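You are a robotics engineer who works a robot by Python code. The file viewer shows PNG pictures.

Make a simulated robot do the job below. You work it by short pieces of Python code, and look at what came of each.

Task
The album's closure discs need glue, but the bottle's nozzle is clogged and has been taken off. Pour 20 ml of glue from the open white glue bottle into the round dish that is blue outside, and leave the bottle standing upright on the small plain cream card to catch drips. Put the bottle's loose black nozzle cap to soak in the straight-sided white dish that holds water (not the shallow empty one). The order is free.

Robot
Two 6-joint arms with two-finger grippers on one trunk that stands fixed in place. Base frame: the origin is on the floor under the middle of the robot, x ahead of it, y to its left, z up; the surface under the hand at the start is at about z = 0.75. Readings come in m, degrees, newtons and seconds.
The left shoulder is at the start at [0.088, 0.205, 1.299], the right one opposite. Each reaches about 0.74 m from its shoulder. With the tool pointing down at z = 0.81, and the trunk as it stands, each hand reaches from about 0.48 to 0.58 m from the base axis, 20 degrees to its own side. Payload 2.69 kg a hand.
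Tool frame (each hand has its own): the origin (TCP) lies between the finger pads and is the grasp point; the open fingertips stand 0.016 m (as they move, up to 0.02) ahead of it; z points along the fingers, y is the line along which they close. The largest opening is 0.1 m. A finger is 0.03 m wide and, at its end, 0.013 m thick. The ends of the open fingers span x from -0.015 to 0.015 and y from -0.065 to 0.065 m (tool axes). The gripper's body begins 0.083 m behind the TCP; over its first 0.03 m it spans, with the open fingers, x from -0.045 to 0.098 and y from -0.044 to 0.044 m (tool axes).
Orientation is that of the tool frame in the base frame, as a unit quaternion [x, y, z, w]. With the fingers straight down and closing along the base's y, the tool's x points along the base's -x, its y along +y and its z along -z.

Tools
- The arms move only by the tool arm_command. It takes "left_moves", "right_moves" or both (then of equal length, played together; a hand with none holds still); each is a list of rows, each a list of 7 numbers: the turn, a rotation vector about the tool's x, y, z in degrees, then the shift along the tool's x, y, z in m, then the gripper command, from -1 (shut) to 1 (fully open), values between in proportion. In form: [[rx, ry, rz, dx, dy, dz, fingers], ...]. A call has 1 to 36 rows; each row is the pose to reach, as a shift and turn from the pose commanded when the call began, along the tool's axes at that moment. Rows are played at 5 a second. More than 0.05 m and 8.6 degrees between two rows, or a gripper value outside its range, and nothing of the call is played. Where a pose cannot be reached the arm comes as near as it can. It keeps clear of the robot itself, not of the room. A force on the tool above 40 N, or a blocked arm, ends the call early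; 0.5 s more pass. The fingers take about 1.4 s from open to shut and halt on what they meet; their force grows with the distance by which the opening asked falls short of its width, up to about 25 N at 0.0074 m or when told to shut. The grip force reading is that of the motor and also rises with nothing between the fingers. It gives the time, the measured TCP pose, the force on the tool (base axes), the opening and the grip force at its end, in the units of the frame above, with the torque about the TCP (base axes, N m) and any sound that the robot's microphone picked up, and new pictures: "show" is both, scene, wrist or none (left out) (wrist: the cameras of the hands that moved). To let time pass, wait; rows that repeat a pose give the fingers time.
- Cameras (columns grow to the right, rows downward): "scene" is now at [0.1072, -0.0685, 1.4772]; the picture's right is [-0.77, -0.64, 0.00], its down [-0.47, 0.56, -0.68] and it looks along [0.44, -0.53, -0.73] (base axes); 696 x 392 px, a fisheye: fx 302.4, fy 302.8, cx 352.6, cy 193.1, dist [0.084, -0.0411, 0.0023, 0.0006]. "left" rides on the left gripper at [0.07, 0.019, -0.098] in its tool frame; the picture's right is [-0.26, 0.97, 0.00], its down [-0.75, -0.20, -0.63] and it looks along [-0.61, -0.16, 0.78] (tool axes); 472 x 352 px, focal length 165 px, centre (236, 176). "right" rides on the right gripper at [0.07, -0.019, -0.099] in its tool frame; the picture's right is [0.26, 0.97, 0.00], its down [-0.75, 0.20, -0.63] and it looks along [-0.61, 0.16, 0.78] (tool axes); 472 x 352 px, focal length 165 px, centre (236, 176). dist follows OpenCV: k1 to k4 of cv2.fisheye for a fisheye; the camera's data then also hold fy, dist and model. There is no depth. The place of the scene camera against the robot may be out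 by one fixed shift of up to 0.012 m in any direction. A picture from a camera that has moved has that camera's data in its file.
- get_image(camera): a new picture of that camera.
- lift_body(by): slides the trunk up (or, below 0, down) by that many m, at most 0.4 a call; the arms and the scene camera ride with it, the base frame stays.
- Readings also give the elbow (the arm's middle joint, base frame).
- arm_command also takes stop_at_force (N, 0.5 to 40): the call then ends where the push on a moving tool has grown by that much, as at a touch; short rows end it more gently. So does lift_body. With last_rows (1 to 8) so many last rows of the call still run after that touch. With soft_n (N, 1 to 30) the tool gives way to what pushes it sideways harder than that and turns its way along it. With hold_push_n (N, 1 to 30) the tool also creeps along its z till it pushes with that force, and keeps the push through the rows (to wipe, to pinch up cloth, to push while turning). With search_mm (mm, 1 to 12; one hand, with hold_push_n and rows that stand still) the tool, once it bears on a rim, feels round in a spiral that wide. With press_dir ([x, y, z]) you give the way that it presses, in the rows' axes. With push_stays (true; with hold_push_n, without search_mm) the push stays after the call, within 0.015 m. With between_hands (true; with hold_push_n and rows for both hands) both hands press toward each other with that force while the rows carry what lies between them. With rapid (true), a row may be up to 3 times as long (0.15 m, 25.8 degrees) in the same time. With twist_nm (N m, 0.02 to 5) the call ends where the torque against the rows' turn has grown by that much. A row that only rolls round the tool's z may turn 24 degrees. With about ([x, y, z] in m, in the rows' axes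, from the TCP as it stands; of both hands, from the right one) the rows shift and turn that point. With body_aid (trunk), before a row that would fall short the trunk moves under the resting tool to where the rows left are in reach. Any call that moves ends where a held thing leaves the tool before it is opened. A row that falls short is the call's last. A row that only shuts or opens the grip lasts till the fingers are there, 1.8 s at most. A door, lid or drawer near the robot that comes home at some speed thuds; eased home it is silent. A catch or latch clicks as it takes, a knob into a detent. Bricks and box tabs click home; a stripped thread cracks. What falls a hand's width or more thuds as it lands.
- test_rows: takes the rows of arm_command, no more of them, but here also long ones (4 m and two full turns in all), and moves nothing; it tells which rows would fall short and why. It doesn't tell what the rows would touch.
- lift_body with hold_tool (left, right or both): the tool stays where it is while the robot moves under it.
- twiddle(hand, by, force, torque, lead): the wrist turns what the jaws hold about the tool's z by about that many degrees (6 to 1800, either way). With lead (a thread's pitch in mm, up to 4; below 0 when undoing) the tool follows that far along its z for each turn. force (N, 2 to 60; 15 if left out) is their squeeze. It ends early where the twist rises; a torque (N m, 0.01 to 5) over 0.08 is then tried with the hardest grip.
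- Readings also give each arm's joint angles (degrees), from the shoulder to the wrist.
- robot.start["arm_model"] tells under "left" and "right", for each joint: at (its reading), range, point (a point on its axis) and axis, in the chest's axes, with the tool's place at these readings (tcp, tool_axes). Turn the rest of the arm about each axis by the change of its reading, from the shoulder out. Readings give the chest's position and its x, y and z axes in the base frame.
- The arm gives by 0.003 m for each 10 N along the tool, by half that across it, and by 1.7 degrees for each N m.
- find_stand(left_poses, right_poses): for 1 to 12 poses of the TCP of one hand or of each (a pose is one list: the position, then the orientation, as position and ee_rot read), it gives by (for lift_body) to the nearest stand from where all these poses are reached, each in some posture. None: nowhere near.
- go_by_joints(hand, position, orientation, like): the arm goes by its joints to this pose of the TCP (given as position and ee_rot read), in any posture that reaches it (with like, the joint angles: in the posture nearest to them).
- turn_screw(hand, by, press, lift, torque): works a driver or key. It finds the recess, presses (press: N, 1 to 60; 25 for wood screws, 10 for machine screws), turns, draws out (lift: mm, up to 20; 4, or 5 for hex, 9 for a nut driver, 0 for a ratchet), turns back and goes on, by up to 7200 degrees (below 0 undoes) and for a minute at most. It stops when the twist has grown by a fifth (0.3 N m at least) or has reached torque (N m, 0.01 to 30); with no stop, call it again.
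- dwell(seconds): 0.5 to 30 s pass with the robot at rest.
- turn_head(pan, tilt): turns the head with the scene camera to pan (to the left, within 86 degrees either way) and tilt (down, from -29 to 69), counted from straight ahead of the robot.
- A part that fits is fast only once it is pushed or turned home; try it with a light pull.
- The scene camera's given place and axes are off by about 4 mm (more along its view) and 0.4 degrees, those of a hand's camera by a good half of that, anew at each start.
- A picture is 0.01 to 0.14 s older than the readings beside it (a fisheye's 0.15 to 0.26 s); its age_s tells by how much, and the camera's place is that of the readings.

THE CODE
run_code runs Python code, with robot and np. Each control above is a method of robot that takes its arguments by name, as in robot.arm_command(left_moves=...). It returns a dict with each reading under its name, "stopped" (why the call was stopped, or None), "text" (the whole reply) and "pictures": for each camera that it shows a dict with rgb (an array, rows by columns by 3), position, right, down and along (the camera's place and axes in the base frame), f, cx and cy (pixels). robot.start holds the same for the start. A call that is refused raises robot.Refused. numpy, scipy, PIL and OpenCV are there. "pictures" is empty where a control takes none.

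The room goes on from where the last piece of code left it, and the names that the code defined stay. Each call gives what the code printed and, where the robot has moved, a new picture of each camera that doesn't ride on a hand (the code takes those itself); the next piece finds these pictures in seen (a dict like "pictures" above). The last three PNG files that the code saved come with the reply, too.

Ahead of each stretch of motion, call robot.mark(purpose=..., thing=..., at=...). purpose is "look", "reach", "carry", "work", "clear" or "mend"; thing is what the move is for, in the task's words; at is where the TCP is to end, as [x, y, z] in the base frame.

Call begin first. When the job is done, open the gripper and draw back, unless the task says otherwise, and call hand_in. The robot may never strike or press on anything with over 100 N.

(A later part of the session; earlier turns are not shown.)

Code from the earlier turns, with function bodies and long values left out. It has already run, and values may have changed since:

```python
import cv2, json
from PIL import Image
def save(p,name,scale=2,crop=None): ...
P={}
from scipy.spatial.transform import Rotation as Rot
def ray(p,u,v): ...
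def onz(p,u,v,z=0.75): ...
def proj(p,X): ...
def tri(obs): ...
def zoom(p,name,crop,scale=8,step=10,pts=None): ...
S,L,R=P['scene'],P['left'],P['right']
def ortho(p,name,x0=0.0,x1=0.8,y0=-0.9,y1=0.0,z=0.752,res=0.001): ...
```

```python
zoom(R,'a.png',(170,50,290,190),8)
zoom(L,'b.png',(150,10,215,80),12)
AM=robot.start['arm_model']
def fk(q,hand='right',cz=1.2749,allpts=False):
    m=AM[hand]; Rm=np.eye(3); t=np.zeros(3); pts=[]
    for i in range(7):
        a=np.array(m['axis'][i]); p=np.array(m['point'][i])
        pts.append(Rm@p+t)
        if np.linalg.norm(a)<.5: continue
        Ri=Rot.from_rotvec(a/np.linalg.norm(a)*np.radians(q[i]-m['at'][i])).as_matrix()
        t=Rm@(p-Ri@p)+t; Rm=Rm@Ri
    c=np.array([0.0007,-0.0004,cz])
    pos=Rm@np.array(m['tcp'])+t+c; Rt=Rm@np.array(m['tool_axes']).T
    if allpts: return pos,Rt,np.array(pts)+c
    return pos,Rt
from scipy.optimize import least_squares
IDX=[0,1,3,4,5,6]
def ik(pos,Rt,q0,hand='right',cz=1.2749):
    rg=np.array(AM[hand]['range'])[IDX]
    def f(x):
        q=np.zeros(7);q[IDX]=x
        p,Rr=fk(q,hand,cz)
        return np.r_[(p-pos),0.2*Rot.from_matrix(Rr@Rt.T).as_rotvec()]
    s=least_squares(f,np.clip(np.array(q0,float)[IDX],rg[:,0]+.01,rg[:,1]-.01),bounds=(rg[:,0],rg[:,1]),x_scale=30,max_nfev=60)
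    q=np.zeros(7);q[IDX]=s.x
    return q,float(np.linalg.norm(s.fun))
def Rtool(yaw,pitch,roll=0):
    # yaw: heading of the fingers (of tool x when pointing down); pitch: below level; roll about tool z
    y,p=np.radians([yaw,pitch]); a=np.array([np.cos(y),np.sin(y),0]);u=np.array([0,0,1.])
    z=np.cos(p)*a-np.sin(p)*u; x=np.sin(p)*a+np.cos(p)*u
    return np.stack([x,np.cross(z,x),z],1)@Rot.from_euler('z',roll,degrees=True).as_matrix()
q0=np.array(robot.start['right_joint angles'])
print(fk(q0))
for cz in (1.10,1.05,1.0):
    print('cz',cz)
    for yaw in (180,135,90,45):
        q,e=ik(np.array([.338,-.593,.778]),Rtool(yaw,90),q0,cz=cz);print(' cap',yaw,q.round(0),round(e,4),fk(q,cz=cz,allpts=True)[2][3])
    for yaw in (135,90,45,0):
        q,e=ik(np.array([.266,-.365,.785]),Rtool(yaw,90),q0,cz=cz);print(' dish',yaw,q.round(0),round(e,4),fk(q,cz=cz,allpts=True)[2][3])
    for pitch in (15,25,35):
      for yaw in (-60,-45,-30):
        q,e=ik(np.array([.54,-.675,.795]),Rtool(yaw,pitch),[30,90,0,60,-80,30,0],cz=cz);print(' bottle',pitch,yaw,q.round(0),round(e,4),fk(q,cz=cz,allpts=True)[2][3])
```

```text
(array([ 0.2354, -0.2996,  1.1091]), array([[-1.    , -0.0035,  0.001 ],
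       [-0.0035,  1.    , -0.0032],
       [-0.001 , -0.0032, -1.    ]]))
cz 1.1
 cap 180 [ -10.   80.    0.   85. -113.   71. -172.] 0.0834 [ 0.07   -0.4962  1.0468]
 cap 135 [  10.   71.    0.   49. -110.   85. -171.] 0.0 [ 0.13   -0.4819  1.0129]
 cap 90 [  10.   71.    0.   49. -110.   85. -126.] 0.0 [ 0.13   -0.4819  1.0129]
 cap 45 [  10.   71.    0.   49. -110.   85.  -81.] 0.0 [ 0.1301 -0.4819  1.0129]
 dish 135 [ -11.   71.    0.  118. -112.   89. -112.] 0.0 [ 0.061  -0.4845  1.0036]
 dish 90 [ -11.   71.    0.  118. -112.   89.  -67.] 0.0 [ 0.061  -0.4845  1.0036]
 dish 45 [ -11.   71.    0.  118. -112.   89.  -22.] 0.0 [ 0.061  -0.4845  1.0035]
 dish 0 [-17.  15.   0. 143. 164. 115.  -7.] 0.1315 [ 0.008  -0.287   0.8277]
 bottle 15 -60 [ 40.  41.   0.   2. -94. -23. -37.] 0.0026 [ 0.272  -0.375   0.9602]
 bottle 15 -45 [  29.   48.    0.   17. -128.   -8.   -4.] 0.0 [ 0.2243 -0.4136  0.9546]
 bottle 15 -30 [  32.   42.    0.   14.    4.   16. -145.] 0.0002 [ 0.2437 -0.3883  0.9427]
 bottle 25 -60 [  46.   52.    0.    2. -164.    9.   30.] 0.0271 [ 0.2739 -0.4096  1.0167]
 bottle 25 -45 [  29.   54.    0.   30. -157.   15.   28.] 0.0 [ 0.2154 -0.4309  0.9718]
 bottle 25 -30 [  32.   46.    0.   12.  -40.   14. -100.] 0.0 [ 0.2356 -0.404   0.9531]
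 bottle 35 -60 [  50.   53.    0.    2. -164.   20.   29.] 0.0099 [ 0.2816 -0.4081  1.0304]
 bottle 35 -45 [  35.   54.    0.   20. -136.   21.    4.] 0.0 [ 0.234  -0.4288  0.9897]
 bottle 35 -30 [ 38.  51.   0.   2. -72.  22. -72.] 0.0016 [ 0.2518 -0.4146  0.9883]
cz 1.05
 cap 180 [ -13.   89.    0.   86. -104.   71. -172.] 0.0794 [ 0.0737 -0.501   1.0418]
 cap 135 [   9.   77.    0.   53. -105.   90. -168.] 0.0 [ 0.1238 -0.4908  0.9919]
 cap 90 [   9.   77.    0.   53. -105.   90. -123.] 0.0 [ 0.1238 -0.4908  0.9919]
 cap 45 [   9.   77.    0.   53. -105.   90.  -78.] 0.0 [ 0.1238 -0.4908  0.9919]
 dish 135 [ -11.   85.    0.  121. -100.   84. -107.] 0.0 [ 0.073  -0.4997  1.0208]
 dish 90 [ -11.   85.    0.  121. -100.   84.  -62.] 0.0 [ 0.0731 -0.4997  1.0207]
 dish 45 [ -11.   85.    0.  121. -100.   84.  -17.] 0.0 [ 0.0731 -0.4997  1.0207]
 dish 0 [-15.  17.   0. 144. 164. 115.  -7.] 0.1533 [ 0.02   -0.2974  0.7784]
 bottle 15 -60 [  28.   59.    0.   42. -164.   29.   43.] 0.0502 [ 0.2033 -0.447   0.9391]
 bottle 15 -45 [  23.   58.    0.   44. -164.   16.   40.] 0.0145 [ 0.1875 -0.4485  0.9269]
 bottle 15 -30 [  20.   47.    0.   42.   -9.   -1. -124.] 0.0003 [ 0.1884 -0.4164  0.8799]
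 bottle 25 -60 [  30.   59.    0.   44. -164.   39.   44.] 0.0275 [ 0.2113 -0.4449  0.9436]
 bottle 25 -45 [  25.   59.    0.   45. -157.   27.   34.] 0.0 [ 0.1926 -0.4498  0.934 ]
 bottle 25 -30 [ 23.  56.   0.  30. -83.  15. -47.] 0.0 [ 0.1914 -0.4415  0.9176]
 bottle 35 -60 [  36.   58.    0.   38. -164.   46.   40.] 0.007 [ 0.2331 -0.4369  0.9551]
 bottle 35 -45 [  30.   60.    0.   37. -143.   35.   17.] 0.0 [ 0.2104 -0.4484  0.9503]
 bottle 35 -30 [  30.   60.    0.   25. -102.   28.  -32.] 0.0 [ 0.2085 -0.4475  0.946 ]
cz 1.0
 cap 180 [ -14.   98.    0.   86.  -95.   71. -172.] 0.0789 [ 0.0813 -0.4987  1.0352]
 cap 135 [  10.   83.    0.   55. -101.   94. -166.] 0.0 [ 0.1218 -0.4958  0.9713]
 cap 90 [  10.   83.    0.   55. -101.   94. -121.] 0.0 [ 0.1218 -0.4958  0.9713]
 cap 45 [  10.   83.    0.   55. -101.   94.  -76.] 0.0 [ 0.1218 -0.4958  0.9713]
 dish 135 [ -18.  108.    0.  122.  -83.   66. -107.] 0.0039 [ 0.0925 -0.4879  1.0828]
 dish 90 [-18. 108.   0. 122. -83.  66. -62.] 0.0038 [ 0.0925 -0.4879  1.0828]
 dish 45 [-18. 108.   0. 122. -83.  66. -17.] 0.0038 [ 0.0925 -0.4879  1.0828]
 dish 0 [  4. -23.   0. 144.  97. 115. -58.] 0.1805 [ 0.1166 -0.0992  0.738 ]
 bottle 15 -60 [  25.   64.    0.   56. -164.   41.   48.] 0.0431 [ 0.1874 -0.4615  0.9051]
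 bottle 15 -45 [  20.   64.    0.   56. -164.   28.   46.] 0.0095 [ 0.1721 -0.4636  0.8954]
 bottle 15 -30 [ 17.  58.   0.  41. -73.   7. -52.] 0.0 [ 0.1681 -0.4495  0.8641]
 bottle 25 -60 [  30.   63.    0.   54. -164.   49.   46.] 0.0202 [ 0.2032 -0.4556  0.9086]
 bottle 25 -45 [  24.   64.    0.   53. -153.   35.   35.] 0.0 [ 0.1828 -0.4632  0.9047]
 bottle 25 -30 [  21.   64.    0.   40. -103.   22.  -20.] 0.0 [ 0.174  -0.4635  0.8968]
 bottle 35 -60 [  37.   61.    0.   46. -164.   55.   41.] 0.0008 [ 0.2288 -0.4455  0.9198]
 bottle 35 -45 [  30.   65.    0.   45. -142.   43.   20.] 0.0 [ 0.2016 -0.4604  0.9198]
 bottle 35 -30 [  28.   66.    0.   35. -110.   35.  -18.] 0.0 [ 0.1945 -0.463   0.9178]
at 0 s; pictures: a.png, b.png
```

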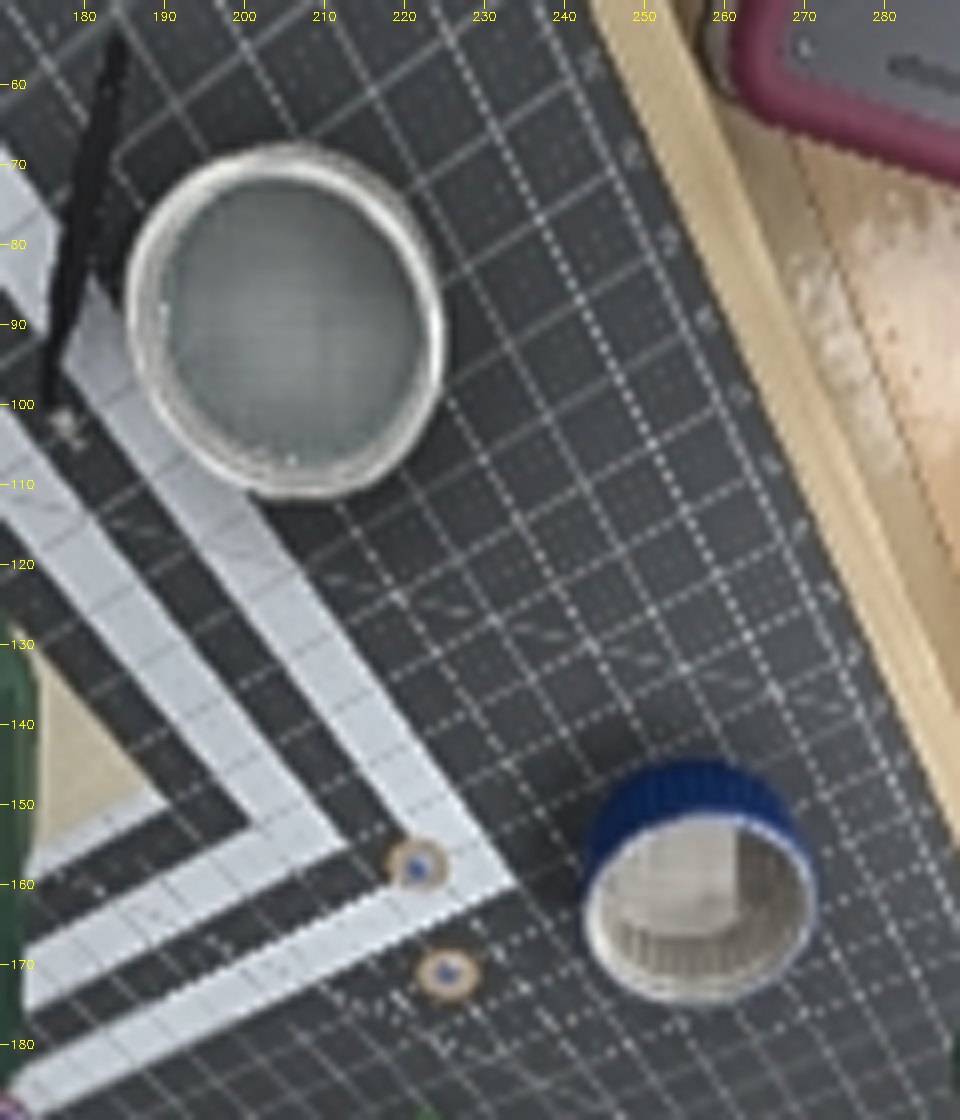

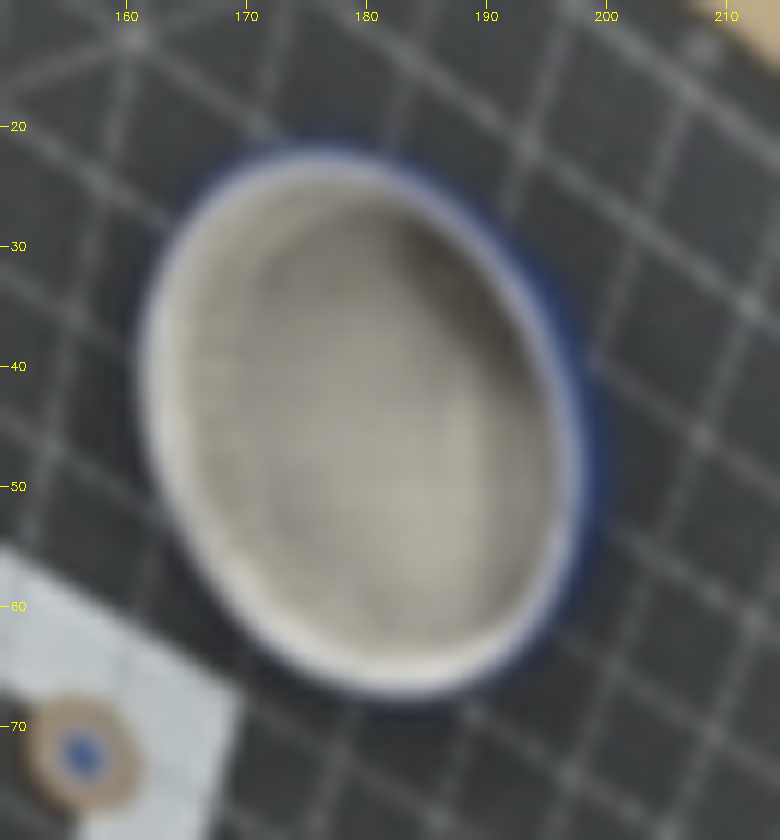

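```python
def circ(c,r,n=48):
    a=np.linspace(0,2*np.pi,n,endpoint=False);return np.stack([c[0]+r*np.cos(a),c[1]+r*np.sin(a),np.full(n,c[2])],1)
def fitcirc(obs,x0):
    def f(x):
        e=[]
        for p,pts in obs:
            for u,v in pts:
                X=onz(p,u,v,x[2]); e.append(np.hypot(*(X[:2]-x[:2]))-x[3])
        return np.array(e)
    s=least_squares(f,x0);return s.x,np.std(s.fun)
def zz(pts,crop,scale): return [(x/scale-.5+crop[0],y/scale-.5+crop[1]) for x,y in pts]
print('blue',fitcirc([(R,zz([(582,910),(700,812),(817,900),(700,1007),(615,845),(785,975),(620,978)],(170,50),8)),
 (L,zz([(137,380),(325,143),(590,470),(400,702),(200,605),(500,245),(190,215),(540,635)],(150,10),12)),
 (S,zz([(88,965),(205,858),(305,950),(195,1064),(125,888),(275,1028)],(250,140),6))],[.42,-.18,.8,.045]))
print('white',fitcirc([(R,zz([(126,310),(280,155),(445,335),(300,499),(175,195),(400,460),(180,447)],(170,50),8)),
 (S,zz([(670,885),(890,880),(782,986),(790,780),(700,955),(860,955)],(250,140),6))],[.266,-.365,.79,.045]))
cz=1.04
qb,e=ik(np.array([.54,-.675,.795]),Rtool(-38,30),[30,60,0,40,-120,30,0],cz=cz);print(qb.round(0),e)
for yaw in (-30,-15,0,15):
    q,e=ik(np.array([.458,-.457,.795]),Rtool(yaw,30),qb,cz=cz);print('card',yaw,q.round(0),round(e,4),fk(q,cz=cz,allpts=True)[2][[3,5]].ravel())
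for yaw in (0,15,30,45,60):
    q,e=ik(np.array([.44,-.22,.85]),Rtool(yaw,30),qb,cz=cz);print('pour',yaw,q.round(0),round(e,4),fk(q,cz=cz,allpts=True)[2][[3,5]].ravel())
print(robot.find_stand(right_poses=[[.338,-.593,.778]+list(Rot.from_matrix(Rtool(115,90)).as_quat()),[.54,-.675,.795]+list(Rot.from_matrix(Rtool(-38,30)).as_quat())])['text'])
```

```text
blue (array([ 0.4234, -0.1831,  0.7954,  0.0452]), np.float64(0.0013929923499785887))
white (array([ 0.2683, -0.3644,  0.7899,  0.0458]), np.float64(0.0009177873102390429))
[  25.   61.    0.   38. -128.   26.    4.] 1.4681733338708854e-11
card -30 [  -3.   65.    0.  116. -164.   64.   62.] 0.0006 [ 0.0875 -0.474   0.9186  0.3044 -0.3687  0.8982]
card -15 [ -10.   74.    0.  110. -152.   40.   54.] 0.0 [ 0.068  -0.49    0.9604  0.2866 -0.411   0.8975]
card 0 [ -14.   73.    0.   95. -108.   18.    1.] 0.0 [ 0.0526 -0.4884  0.9567  0.2805 -0.457   0.8976]
card 15 [-13.  66.   0.  84. -61.  27. -60.] 0.0 [ 0.0514 -0.4759  0.9232  0.2865 -0.503   0.8976]
pour 0 [   9.   35.    0.  144. -161.   88.   30.] 0.0 [ 0.1429 -0.3771  0.8133  0.2625 -0.2199  0.9526]
pour 15 [   6.   51.    0.  136. -141.   67.   25.] 0.0 [ 0.1236 -0.4338  0.8617  0.2685 -0.2659  0.9526]
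pour 30 [   3.   57.    0.  124. -118.   50.    1.] 0.0 [ 0.1094 -0.4524  0.8838  0.2863 -0.3087  0.9526]
pour 45 [  4.  55.   0. 112. -94.  52. -31.] 0.0 [ 0.1139 -0.4466  0.8763  0.3145 -0.3455  0.9526]
pour 60 [  9.  51.   0. 101. -81.  65. -53.] 0.0 [ 0.1383 -0.4345  0.8673  0.3513 -0.3737  0.9526]
by: -0.3
at 0 s; pictures: scene
```

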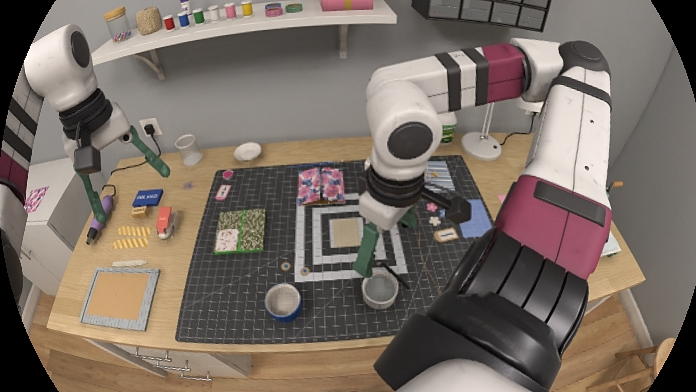

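```python
robot.mark(purpose='reach',thing='black nozzle cap',at=[0.338,-0.593,0.778])
r=robot.lift_body(by=-0.22)
print(r['text'])
P1={c:robot.get_image(camera=c)['pictures'][c] for c in ['scene','left','right']}
for c in P1: save(P1[c],c+'.png',2.5)
```

```text
time_s: 3.1
left_position: [0.5217, -0.0641, 1.0005]
left_ee_rot: [0.0, 1.0, -0.002, 0.0]
left_contact_force: [0.1, -0.1, -0.1]
left_torque: [-0.02, 0.03, 0.03]
left_grip_width: 0.0999
left_finger_force: 0.0
left_joint angles: [106.3, -1.9, 0.0, 12.0, -157.0, 110.0, -151.9]
left_elbow: [0.3441, 0.0848, 1.1473]
right_position: [0.2343, -0.2992, 0.8897]
right_ee_rot: [-0.001, 1.0, -0.001, 0.0]
right_contact_force: [-0.5, -0.4, 0.2]
right_torque: [-0.03, 0.03, -0.01]
right_grip_width: 0.1001
right_finger_force: 0.1
right_joint angles: [-0.2, 107.9, 0.0, 137.8, -78.0, 76.7, -133.8]
right_elbow: [0.0978, -0.4855, 1.1398]
trunk travel left (down, up): [-0.613, 0.327]
chest position: [0.0002, -0.0002, 1.0555]
chest axes: [[1.0, 0.0, 0.0], [0.0, 1.0, 0.0], [0.0, 0.0, 1.0]]
head pan, tilt: [-50.1, 46.8]
at 3 s; pictures: scene, scene.png, left.png, right.png
```

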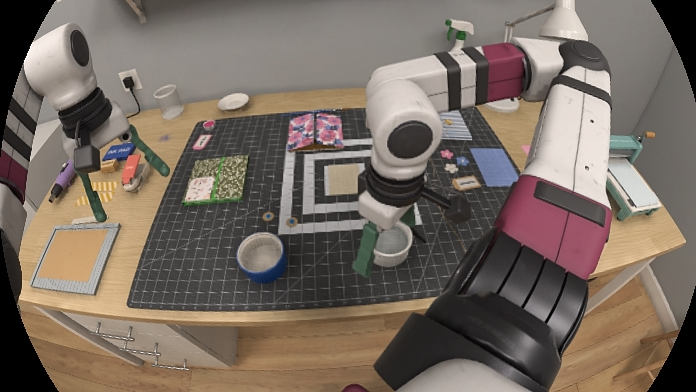

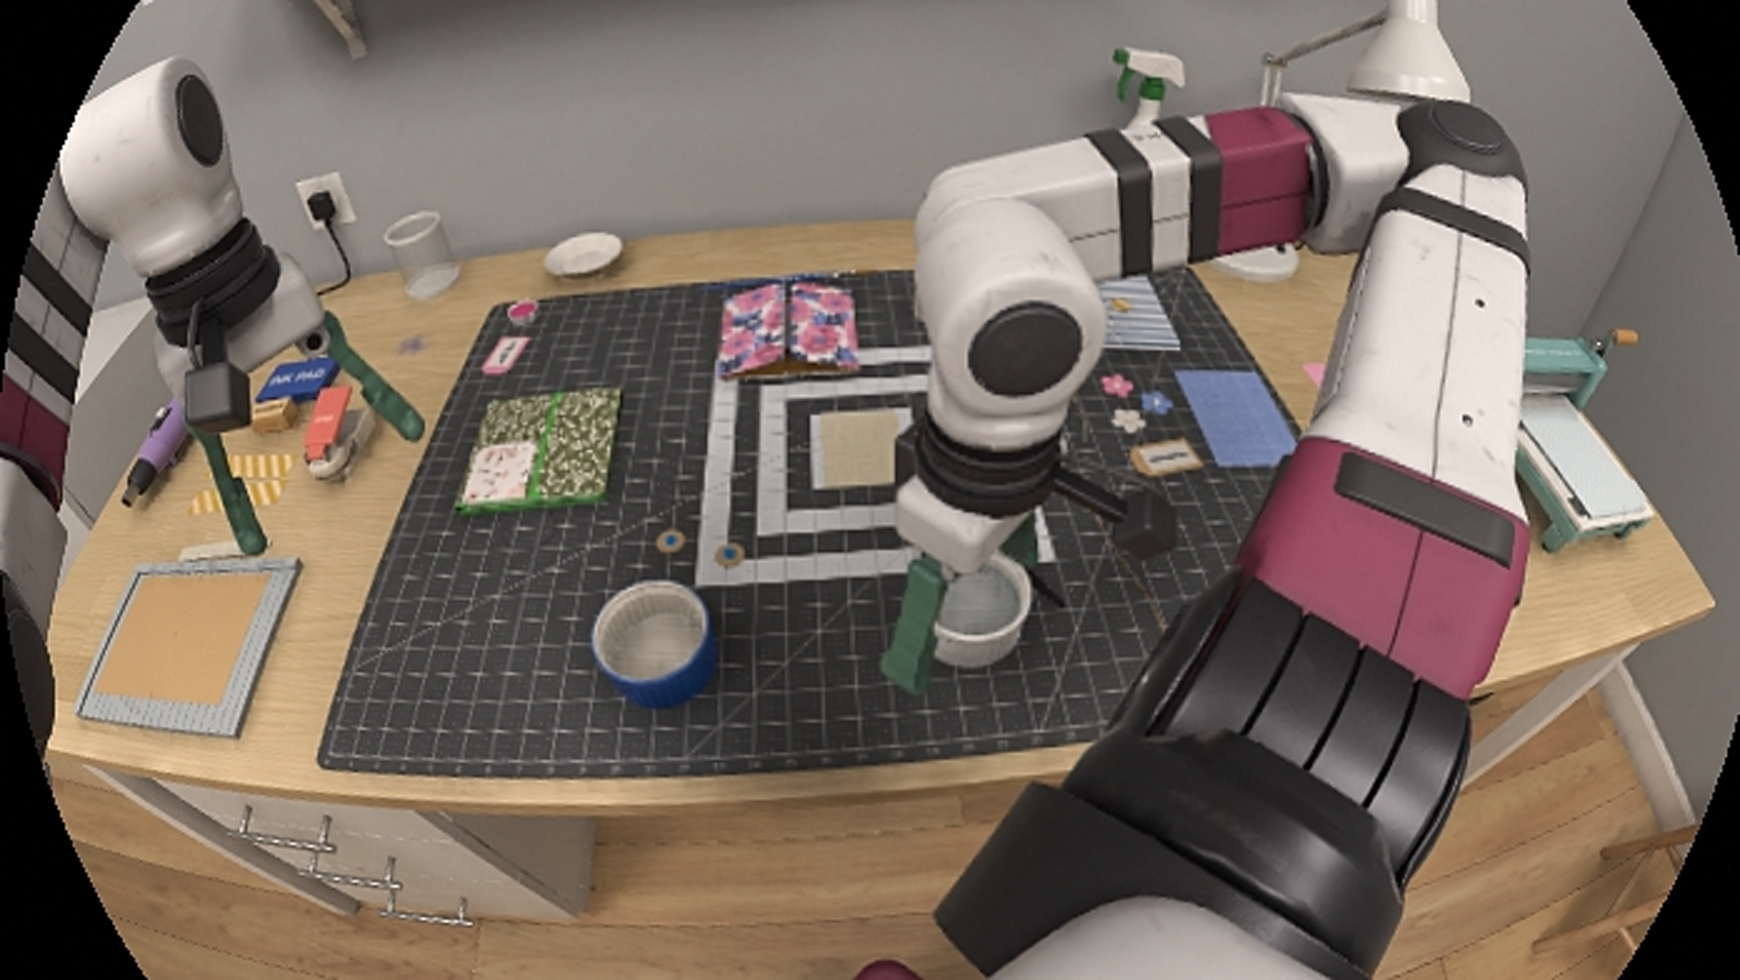

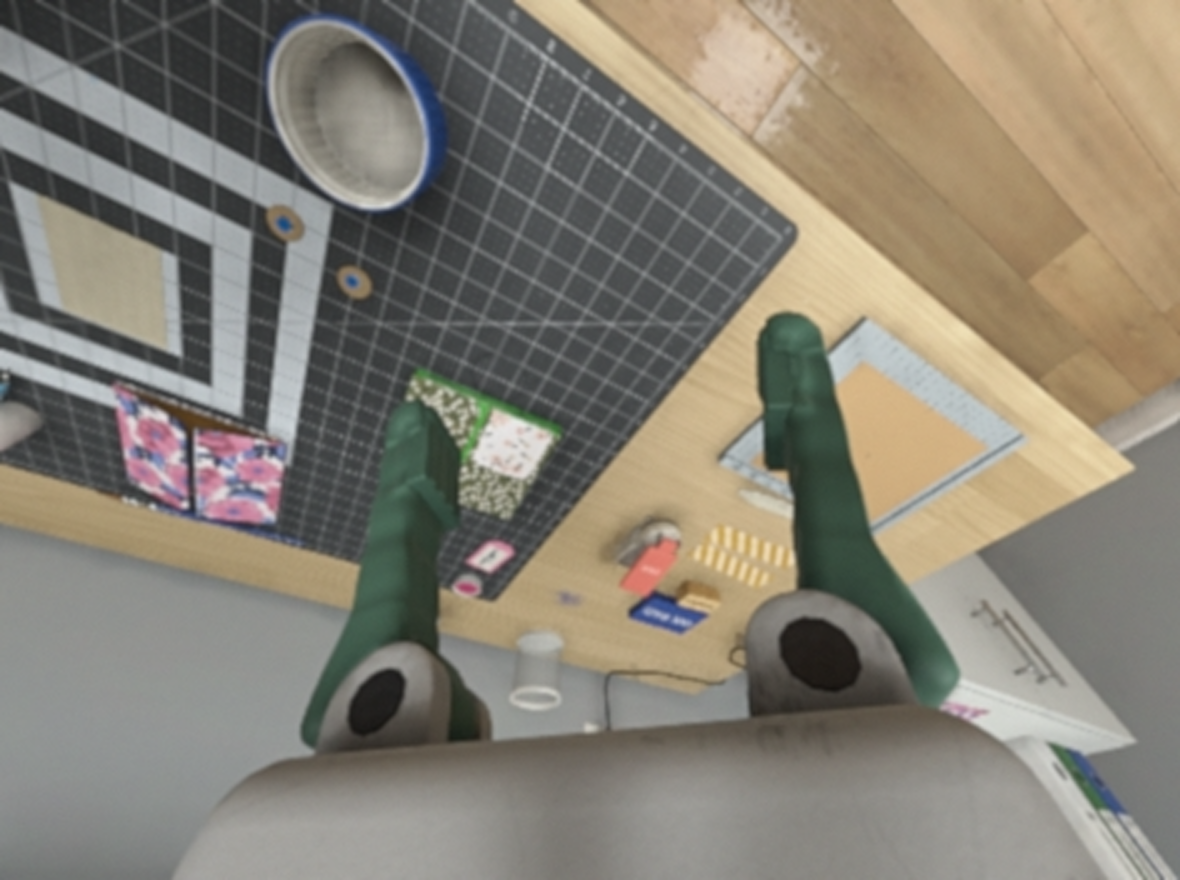

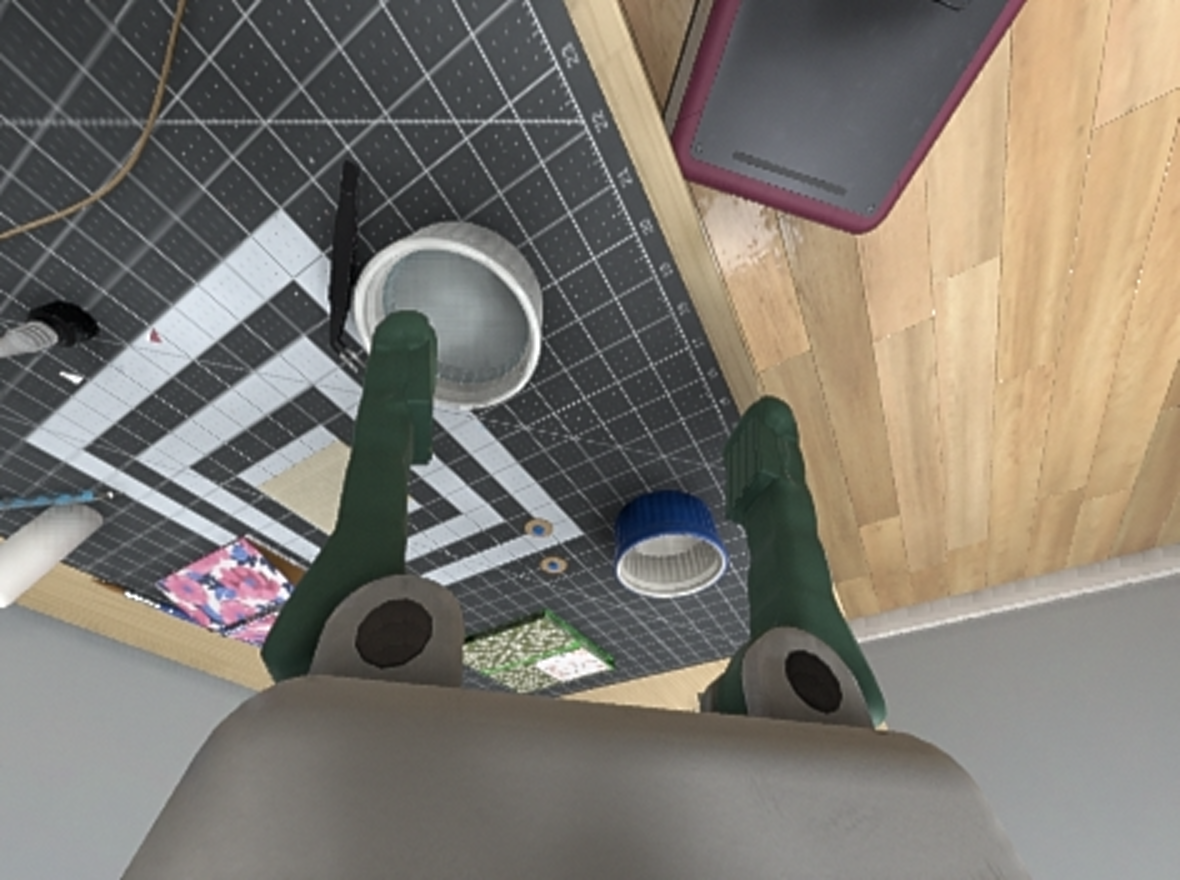

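```python
S1,L1,R1=P1['scene'],P1['left'],P1['right']
print('lamp',tri([(S,518,104),(S1,540,35)]))
CZ=1.0555
from scipy.spatial.transform import Slerp
from scipy.interpolate import PchipInterpolator, CubicSpline
cur={'p':np.array(r['right_position']),'R':Rot.from_quat(r['right_ee_rot']).as_matrix(),'q':np.array(r['right_joint angles']),'g':1.0}
def mkrows(path):
    rows=[];pp,Rp=cur['p'],cur['R'];md=ma=0
    for p,Rm,g in path:
        rv=Rot.from_matrix(cur['R'].T@Rm).as_rotvec(degrees=True); d=cur['R'].T@(np.array(p)-cur['p'])
        md=max(md,np.linalg.norm(np.array(p)-pp));ma=max(ma,np.degrees(Rot.from_matrix(Rp.T@Rm).magnitude()));pp,Rp=np.array(p),Rm
        rows.append([float(x) for x in (*rv,*d,g)])
    print('rows',len(rows),'max step',round(md,4),round(ma,2))
    return rows
def check(path,q=None,every=1):
    q=cur['q'] if q is None else q
    for i,(p,Rm,g) in enumerate(path):
        q,e=ik(np.array(p),Rm,q,cz=CZ)
        if i%every==0 or i==len(path)-1 or e>1e-3: print(i,np.array(p).round(3),q.round(0),round(e,4),'elb/wr',fk(q,cz=CZ,allpts=True)[2][[3,5]].ravel().round(3))
    return q
LOG=[]
def go(path,**kw):
    rows=mkrows(path)
    r=robot.arm_command(right_moves=rows,**kw)
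    if r['stopped']:
        cur['p']=np.array(r['right_position']);cur['R']=Rot.from_quat(r['right_ee_rot']).as_matrix()
    else:
        cur['p']=np.array(path[-1][0]);cur['R']=path[-1][1]
    cur['g']=path[-1][2];cur['q']=np.array(r['right_joint angles'])
    LOG.append(r)
    print('\n'.join(l for l in r['text'].split('\n') if not l.startswith(('left_','chest axes','head','trunk'))))
    print('stopped',r['stopped'],'err',np.array(r['right_position'])-path[-1][0],Rot.from_matrix(path[-1][1].T@Rot.from_quat(r['right_ee_rot']).as_matrix()).as_rotvec(degrees=True))
    return r
def ease(n,a=0.3):
    t=np.arange(1,n+1)/n;v=1/(1-a)
    return np.where(t<a,v*t*t/(2*a),np.where(t>1-a,1-v*(1-t)**2/(2*a),v*(t-a/2)))
def pics(cams=('scene','left','right')):
    return {c:robot.get_image(camera=c)['pictures'][c] for c in cams}
p0=cur['p'];p1=np.array([0.337,-0.590,0.845])
path=[(p0+(p1-p0)*np.array([s,s,s**2.5]),Rtool(180-75*s,90),1-0.8*s) for s in ease(13)]
check(path,every=3)
print(robot.test_rows(right_moves=mkrows(path))['text'])
```

```text
lamp (array([ 0.2083, -0.9638,  1.0667]), [0.0001, 0.0001])
0 [ 0.236 -0.303  0.89 ] [   1.  105.    0.  137.  -79.   81. -132.] 0.002 elb/wr [ 0.099 -0.49   1.129  0.238 -0.301  1.094]
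1 [ 0.24  -0.316  0.89 ] [   0.  105.    0.  134.  -79.   81. -132.] 0.0067 elb/wr [ 0.098 -0.49   1.131  0.246 -0.308  1.093]
2 [ 0.247 -0.336  0.889] [  -2.  106.    0.  130.  -79.   81. -132.] 0.0136 elb/wr [ 0.097 -0.489  1.134  0.261 -0.323  1.092]
3 [ 0.257 -0.365  0.889] [  -5.  107.    0.  122.  -79.   81. -133.] 0.0208 elb/wr [ 0.096 -0.489  1.136  0.281 -0.348  1.089]
4 [ 0.269 -0.397  0.887] [  -8.  107.    0.  113.  -77.   81. -135.] 0.0253 elb/wr [ 0.095 -0.488  1.137  0.3   -0.381  1.086]
5 [ 0.28  -0.429  0.884] [ -12.  107.    0.  104.  -76.   80. -136.] 0.0255 elb/wr [ 0.094 -0.488  1.137  0.314 -0.419  1.083]
6 [ 0.291 -0.461  0.879] [ -15.  108.    0.   95.  -74.   79. -138.] 0.0214 elb/wr [ 0.093 -0.489  1.136  0.321 -0.457  1.079]
7 [ 0.303 -0.493  0.874] [ -19.  107.    0.   87.  -71.   76. -139.] 0.0133 elb/wr [ 0.091 -0.489  1.135  0.321 -0.493  1.075]
8 [ 0.314 -0.524  0.866] [ -22.  107.    0.   80.  -68.   73. -139.] 0.0014 elb/wr [ 0.089 -0.49   1.133  0.316 -0.525  1.071]
9 [ 0.324 -0.553  0.858] [  -3.   93.    0.   71.  -86.   88. -135.] 0.0 elb/wr [ 0.093 -0.5    1.069  0.324 -0.553  1.063]
12 [ 0.337 -0.59   0.845] [  10.   85.    0.   57.  -99.   95. -135.] 0.0 elb/wr [ 0.119 -0.497  1.035  0.337 -0.59   1.05 ]
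rows 13 max step 0.0347 8.24
right hand would fall short: row 2, 3, 4, 5, 6, 7, 8, 9, 10, 11, 12, 13 (row 2: the arm can't take that pose from this posture; short by 0.014 m and 4.0 degrees; another posture of the arm reaches the last pose; with body_aid the robot looks for a place from which the rows are in reach)
at 3 s; pictures: scene
```

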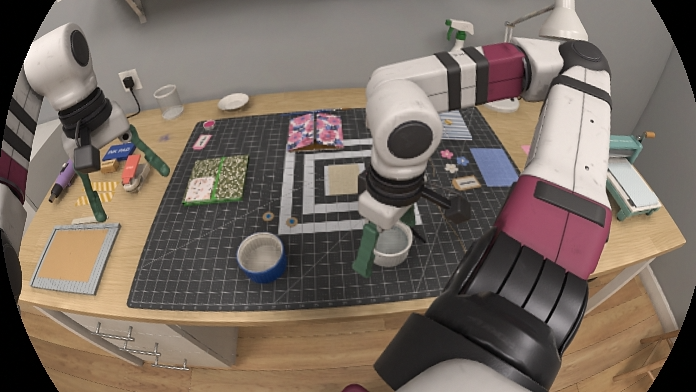

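```python
qc,e=ik(p1,Rtool(105,90),[10,85,0,57,-99,95,-135],cz=CZ);print(qc,e)
for s in np.linspace(0,1,6):
    p,Rm=fk(cur['q']+(qc-cur['q'])*s,cz=CZ);print(s,p,Rm[:,2])
for z in (.78,.80,.82,.84,.86):
    for lean in (0,10,20,30):
        Rm=Rot.from_euler('y',lean,degrees=True).as_matrix()@Rtool(45,90)
        q,e=ik(np.array([.268,-.364,z]),Rm,[-11,85,0,121,-100,84,-17],cz=CZ);print(z,lean,Rm[:,2].round(2),q.round(0),round(e,4))
zoom(R1,'a.png',(130,80,230,175),10)
zoom(R1,'b.png',(0,105,70,160),14)
zoom(S1,'c.png',(360,210,430,280),12)
```

```text
[   9.613    84.5663    0.       56.7526  -99.3694   94.8517 -135.3573] 1.778788994323648e-13
0.0 [ 0.2356 -0.299   0.8903] [ 0.0014 -0.0013 -1.    ]
0.2 [ 0.3051 -0.3504  0.8975] [ 0.1033 -0.0275 -0.9943]
0.4 [ 0.3501 -0.4145  0.9015] [ 0.1484 -0.0611 -0.987 ]
0.6000000000000001 [ 0.3688 -0.4822  0.8956] [ 0.1384 -0.0804 -0.9871]
0.8 [ 0.3631 -0.5438  0.8767] [ 0.0835 -0.0648 -0.9944]
1.0 [ 0.337 -0.59   0.845] [-0.  0. -1.]
0.78 0 [ 0.  0. -1.] [ -10.   80.    0.  120. -103.   87.  -18.] 0.0
0.78 10 [-0.17  0.   -0.98] [   0.   69.    0.  114. -105.  108.  -22.] 0.0
0.78 20 [-0.34  0.   -0.94] [   3.   66.    0.  108. -105.  115.  -25.] 0.0154
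0.78 30 [-0.5   0.   -0.87] [   1.   67.    0.  104. -102.  115.  -27.] 0.0427
0.8 0 [ 0.  0. -1.] [-10.  87.   0. 121. -98.  83. -17.] 0.0
0.8 10 [-0.17  0.   -0.98] [   2.   73.    0.  115. -101.  108.  -20.] 0.0
0.8 20 [-0.34  0.   -0.94] [   4.   69.    0.  109. -101.  115.  -23.] 0.0159
0.8 30 [-0.5   0.   -0.87] [  2.  70.   0. 106. -97. 115. -25.] 0.043
0.82 0 [ 0.  0. -1.] [-12.  95.   0. 122. -92.  77. -16.] 0.0
0.82 10 [-0.17  0.   -0.98] [  3.  76.   0. 115. -97. 107. -18.] 0.0
0.82 20 [-0.34  0.   -0.94] [  5.  72.   0. 110. -96. 115. -21.] 0.0162
0.82 30 [-0.5   0.   -0.87] [  3.  74.   0. 107. -93. 115. -23.] 0.043
0.84 0 [ 0.  0. -1.] [-18. 108.   0. 122. -83.  66. -18.] 0.0022
0.84 10 [-0.17  0.   -0.98] [  4.  80.   0. 116. -92. 107. -17.] 0.0
0.84 20 [-0.34  0.   -0.94] [  6.  76.   0. 111. -92. 115. -20.] 0.0164
0.84 30 [-0.5   0.   -0.87] [  4.  77.   0. 108. -89. 115. -22.] 0.0429
0.86 0 [ 0.  0. -1.] [-12. 108.   0. 121. -81.  72. -17.] 0.0081
0.86 10 [-0.17  0.   -0.98] [  5.  84.   0. 116. -88. 106. -17.] 0.0
0.86 20 [-0.34  0.   -0.94] [  8.  79.   0. 111. -88. 115. -18.] 0.0166
0.86 30 [-0.5   0.   -0.87] [  5.  81.   0. 108. -85. 115. -21.] 0.0427
at 3 s; pictures: a.png, b.png, c.png
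```

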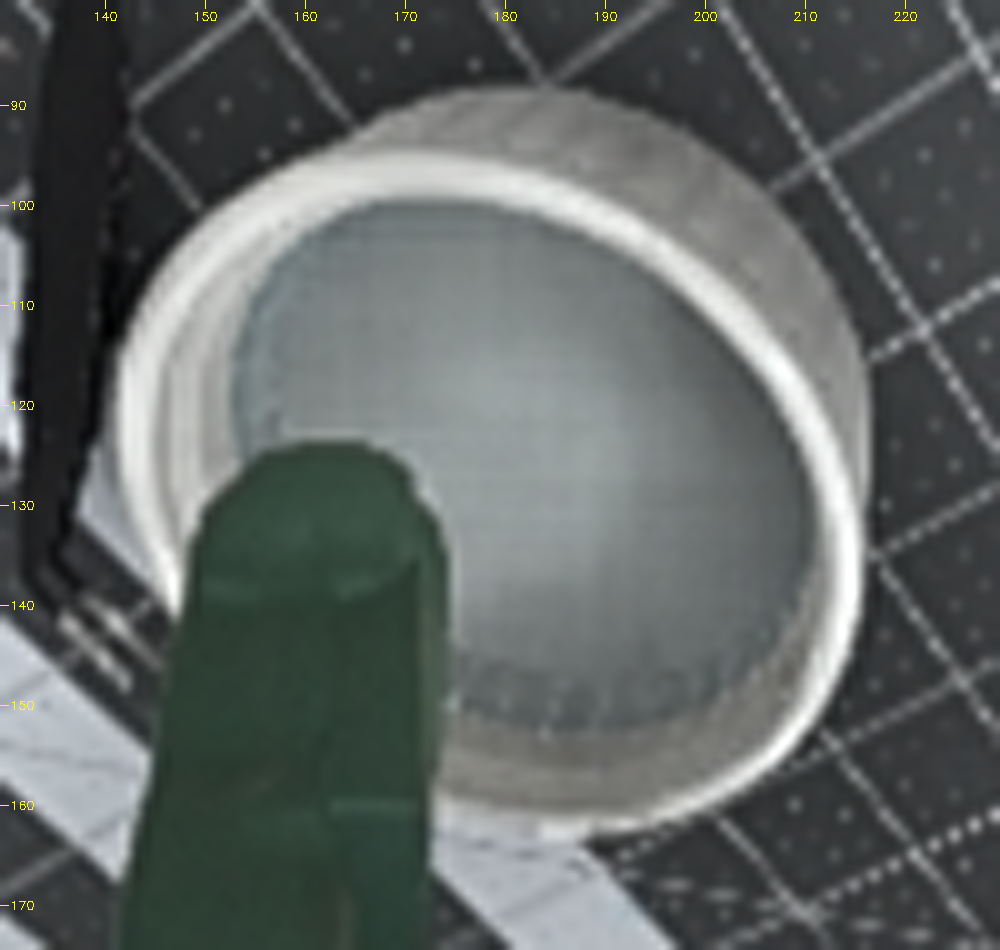

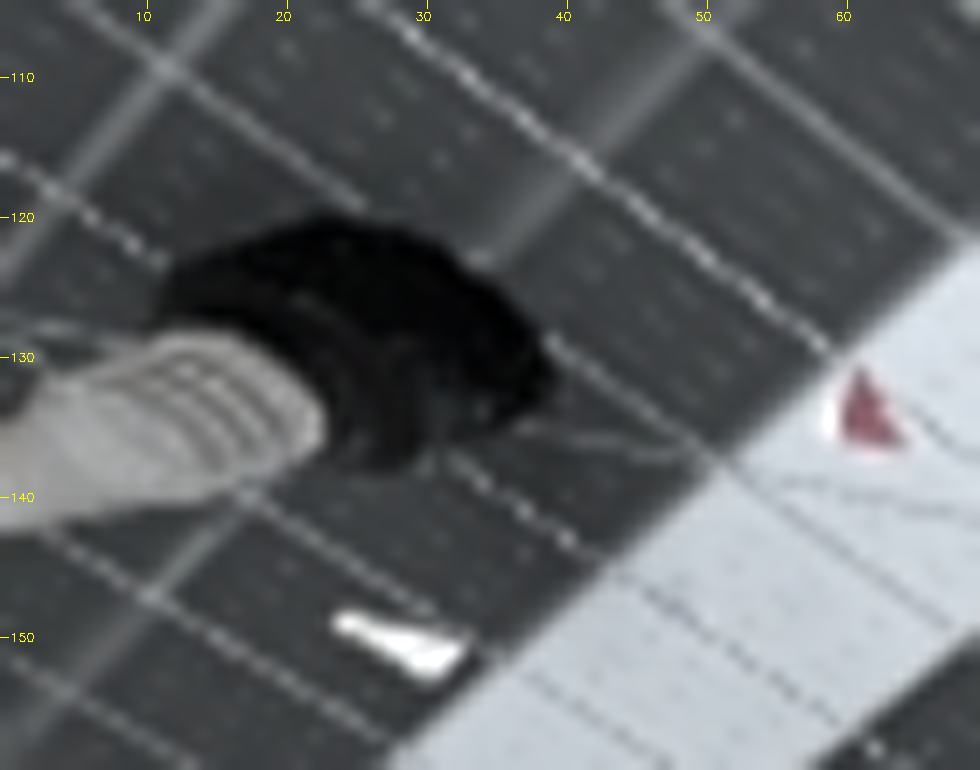

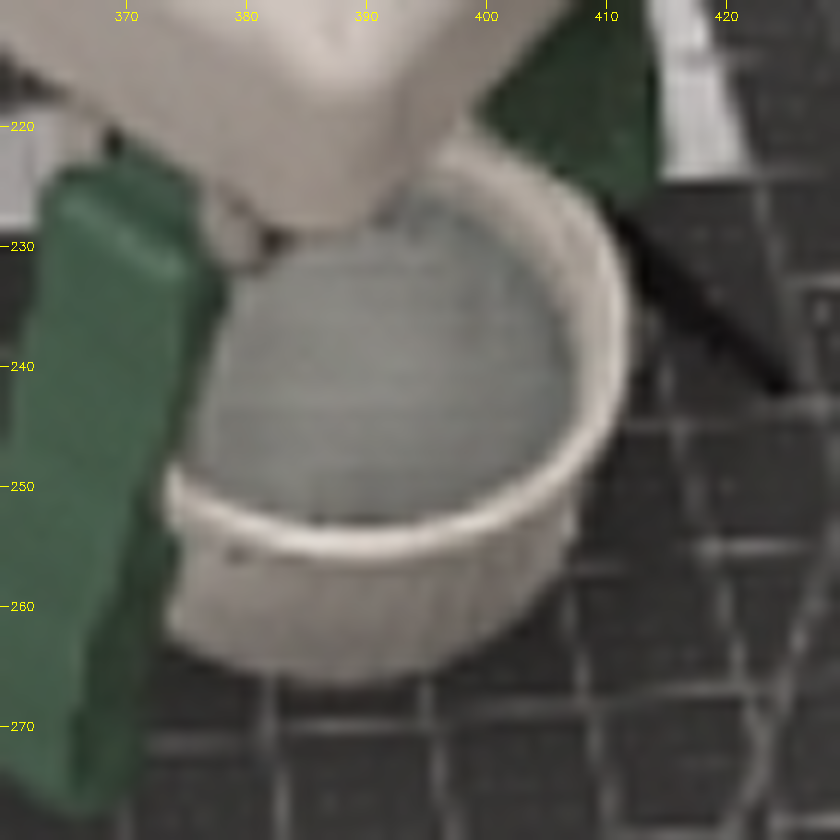

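```python
robot.mark(purpose='reach',thing='black nozzle cap',at=[0.338,-0.593,0.778])
r=robot.go_by_joints(hand='right',position=[float(x) for x in p1],orientation=[float(x) for x in Rot.from_matrix(Rtool(105,90)).as_quat()],like=[float(x) for x in qc])
print(r['text'])
cur.update(p=p1.copy(),R=Rtool(105,90),q=np.array(r['right_joint angles']))
P2=pics()
save(P2['scene'],'scene.png',2.5);save(P2['right'],'right.png',2.5)
```

```text
time_s: 5.8
left_position: [0.5237, -0.064, 1.0004]
left_ee_rot: [0.0, 1.0, -0.001, -0.001]
left_contact_force: [0.3, 0.1, 0.1]
left_torque: [0.03, -0.02, -0.02]
left_grip_width: 0.0999
left_finger_force: 0.1
left_joint angles: [106.7, -1.9, 0.0, 11.0, -156.9, 109.4, -152.1]
left_elbow: [0.3419, 0.087, 1.1499]
right_position: [0.3364, -0.5902, 0.8449]
right_ee_rot: [0.609, 0.793, 0.001, -0.001]
right_contact_force: [-0.3, -0.4, 0.3]
right_torque: [0.02, -0.01, -0.03]
right_grip_width: 0.1001
right_finger_force: 0.0
right_joint angles: [10.0, 84.4, 0.0, 56.6, -99.7, 95.1, -135.5]
right_elbow: [0.1182, -0.498, 1.0352]
trunk travel left (down, up): [-0.613, 0.327]
chest position: [0.0001, -0.0004, 1.0559]
chest axes: [[1.0, -0.0001, 0.0], [0.0001, 1.0, 0.0002], [0.0, -0.0002, 1.0]]
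head pan, tilt: [-50.1, 46.8]
at 6 s; pictures: scene, scene.png, right.png
```

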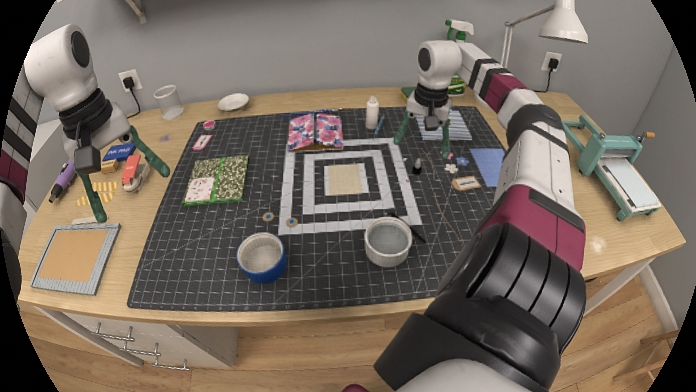

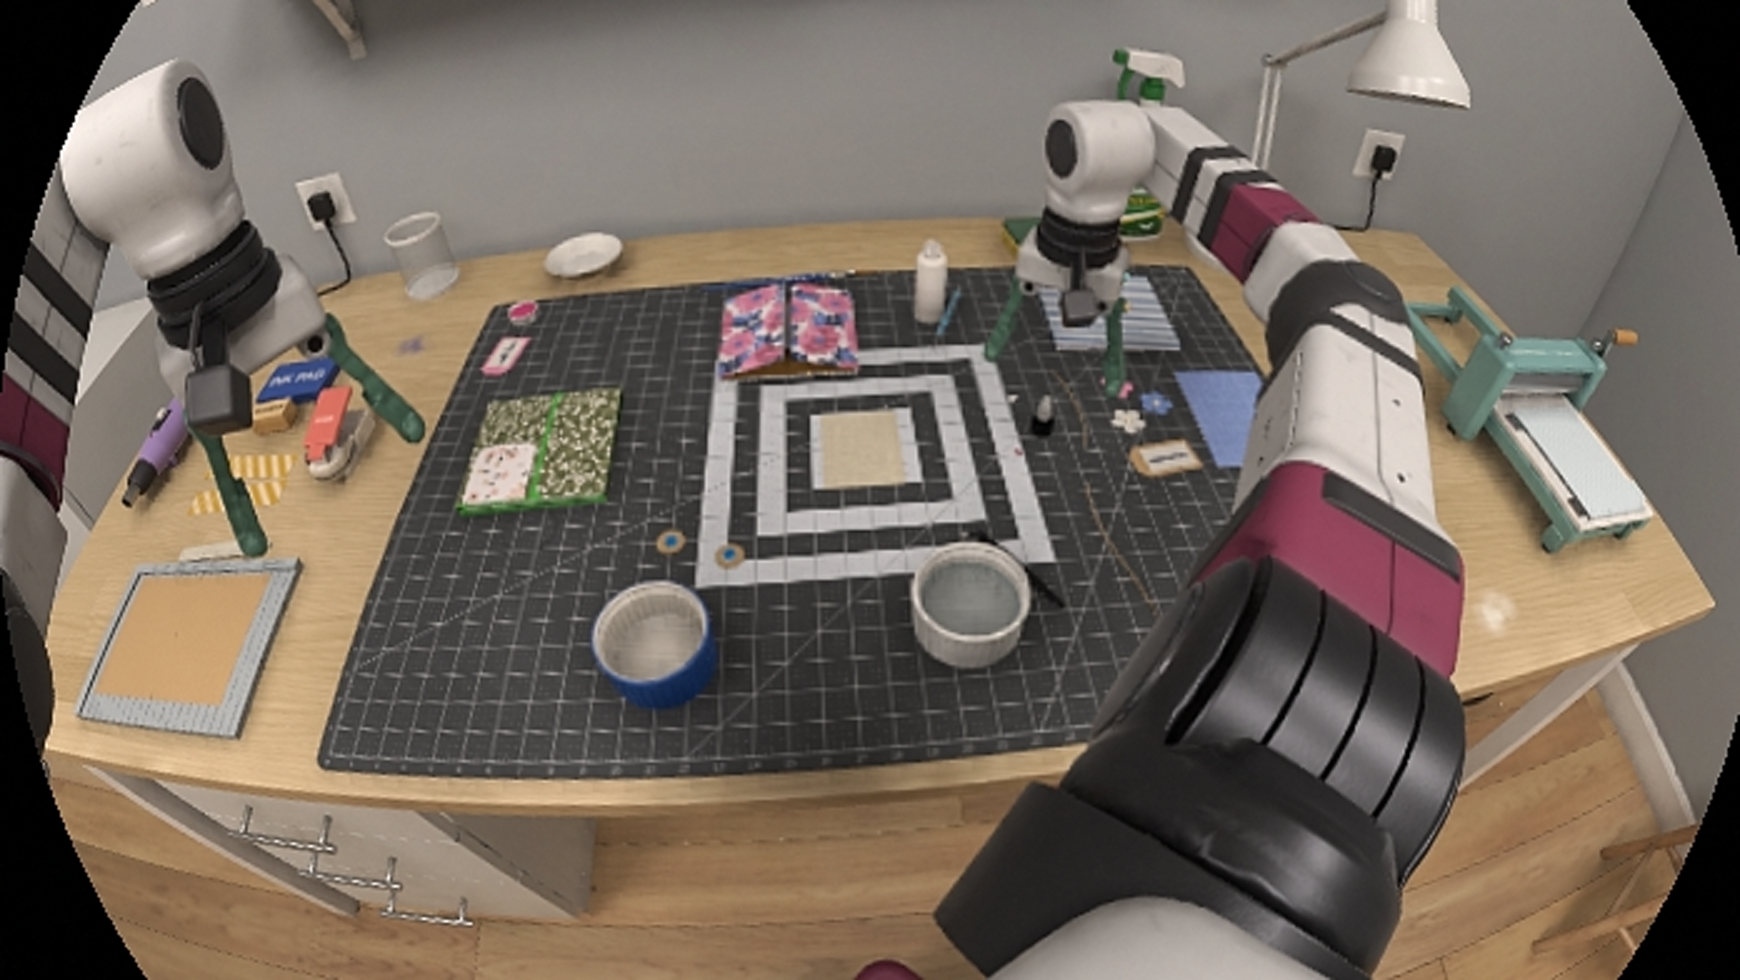

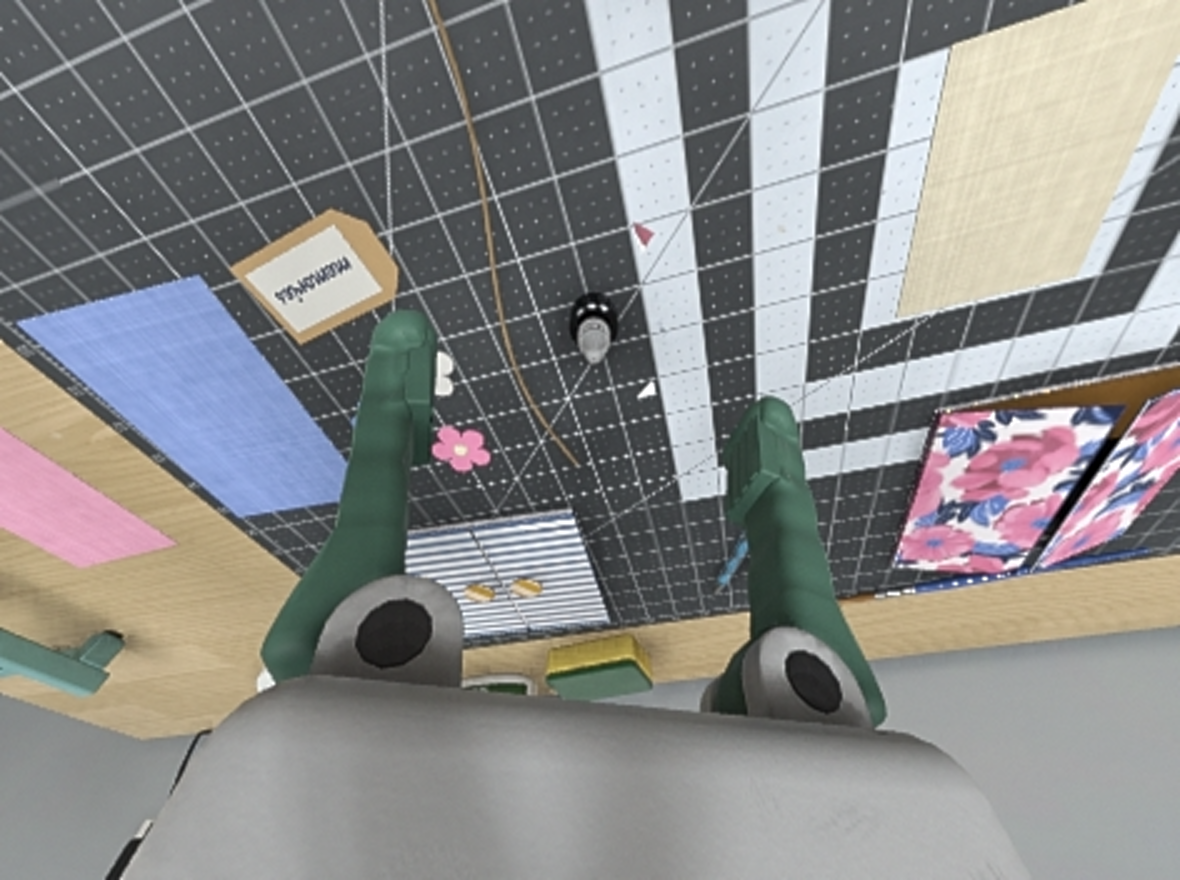

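```python
S2,L2,R2=P2['scene'],P2['left'],P2['right']
def avgpic(c,n=8):
    ps=[robot.get_image(camera=c)['pictures'][c] for i in range(n)]
    p=dict(ps[-1]);p['rgbf']=np.mean([x['rgb'].astype(float) for x in ps],0);p['rgb']=p['rgbf'].round().astype(np.uint8);return p
S2=avgpic('scene')
zoom(R2,'a.png',(210,80,300,210),9)
zoom(S2,'b.png',(350,85,440,190),11)
zoom(S2,'c.png',(355,205,430,275),13)
```

```text
at 6 s; pictures: a.png, b.png, c.png
```

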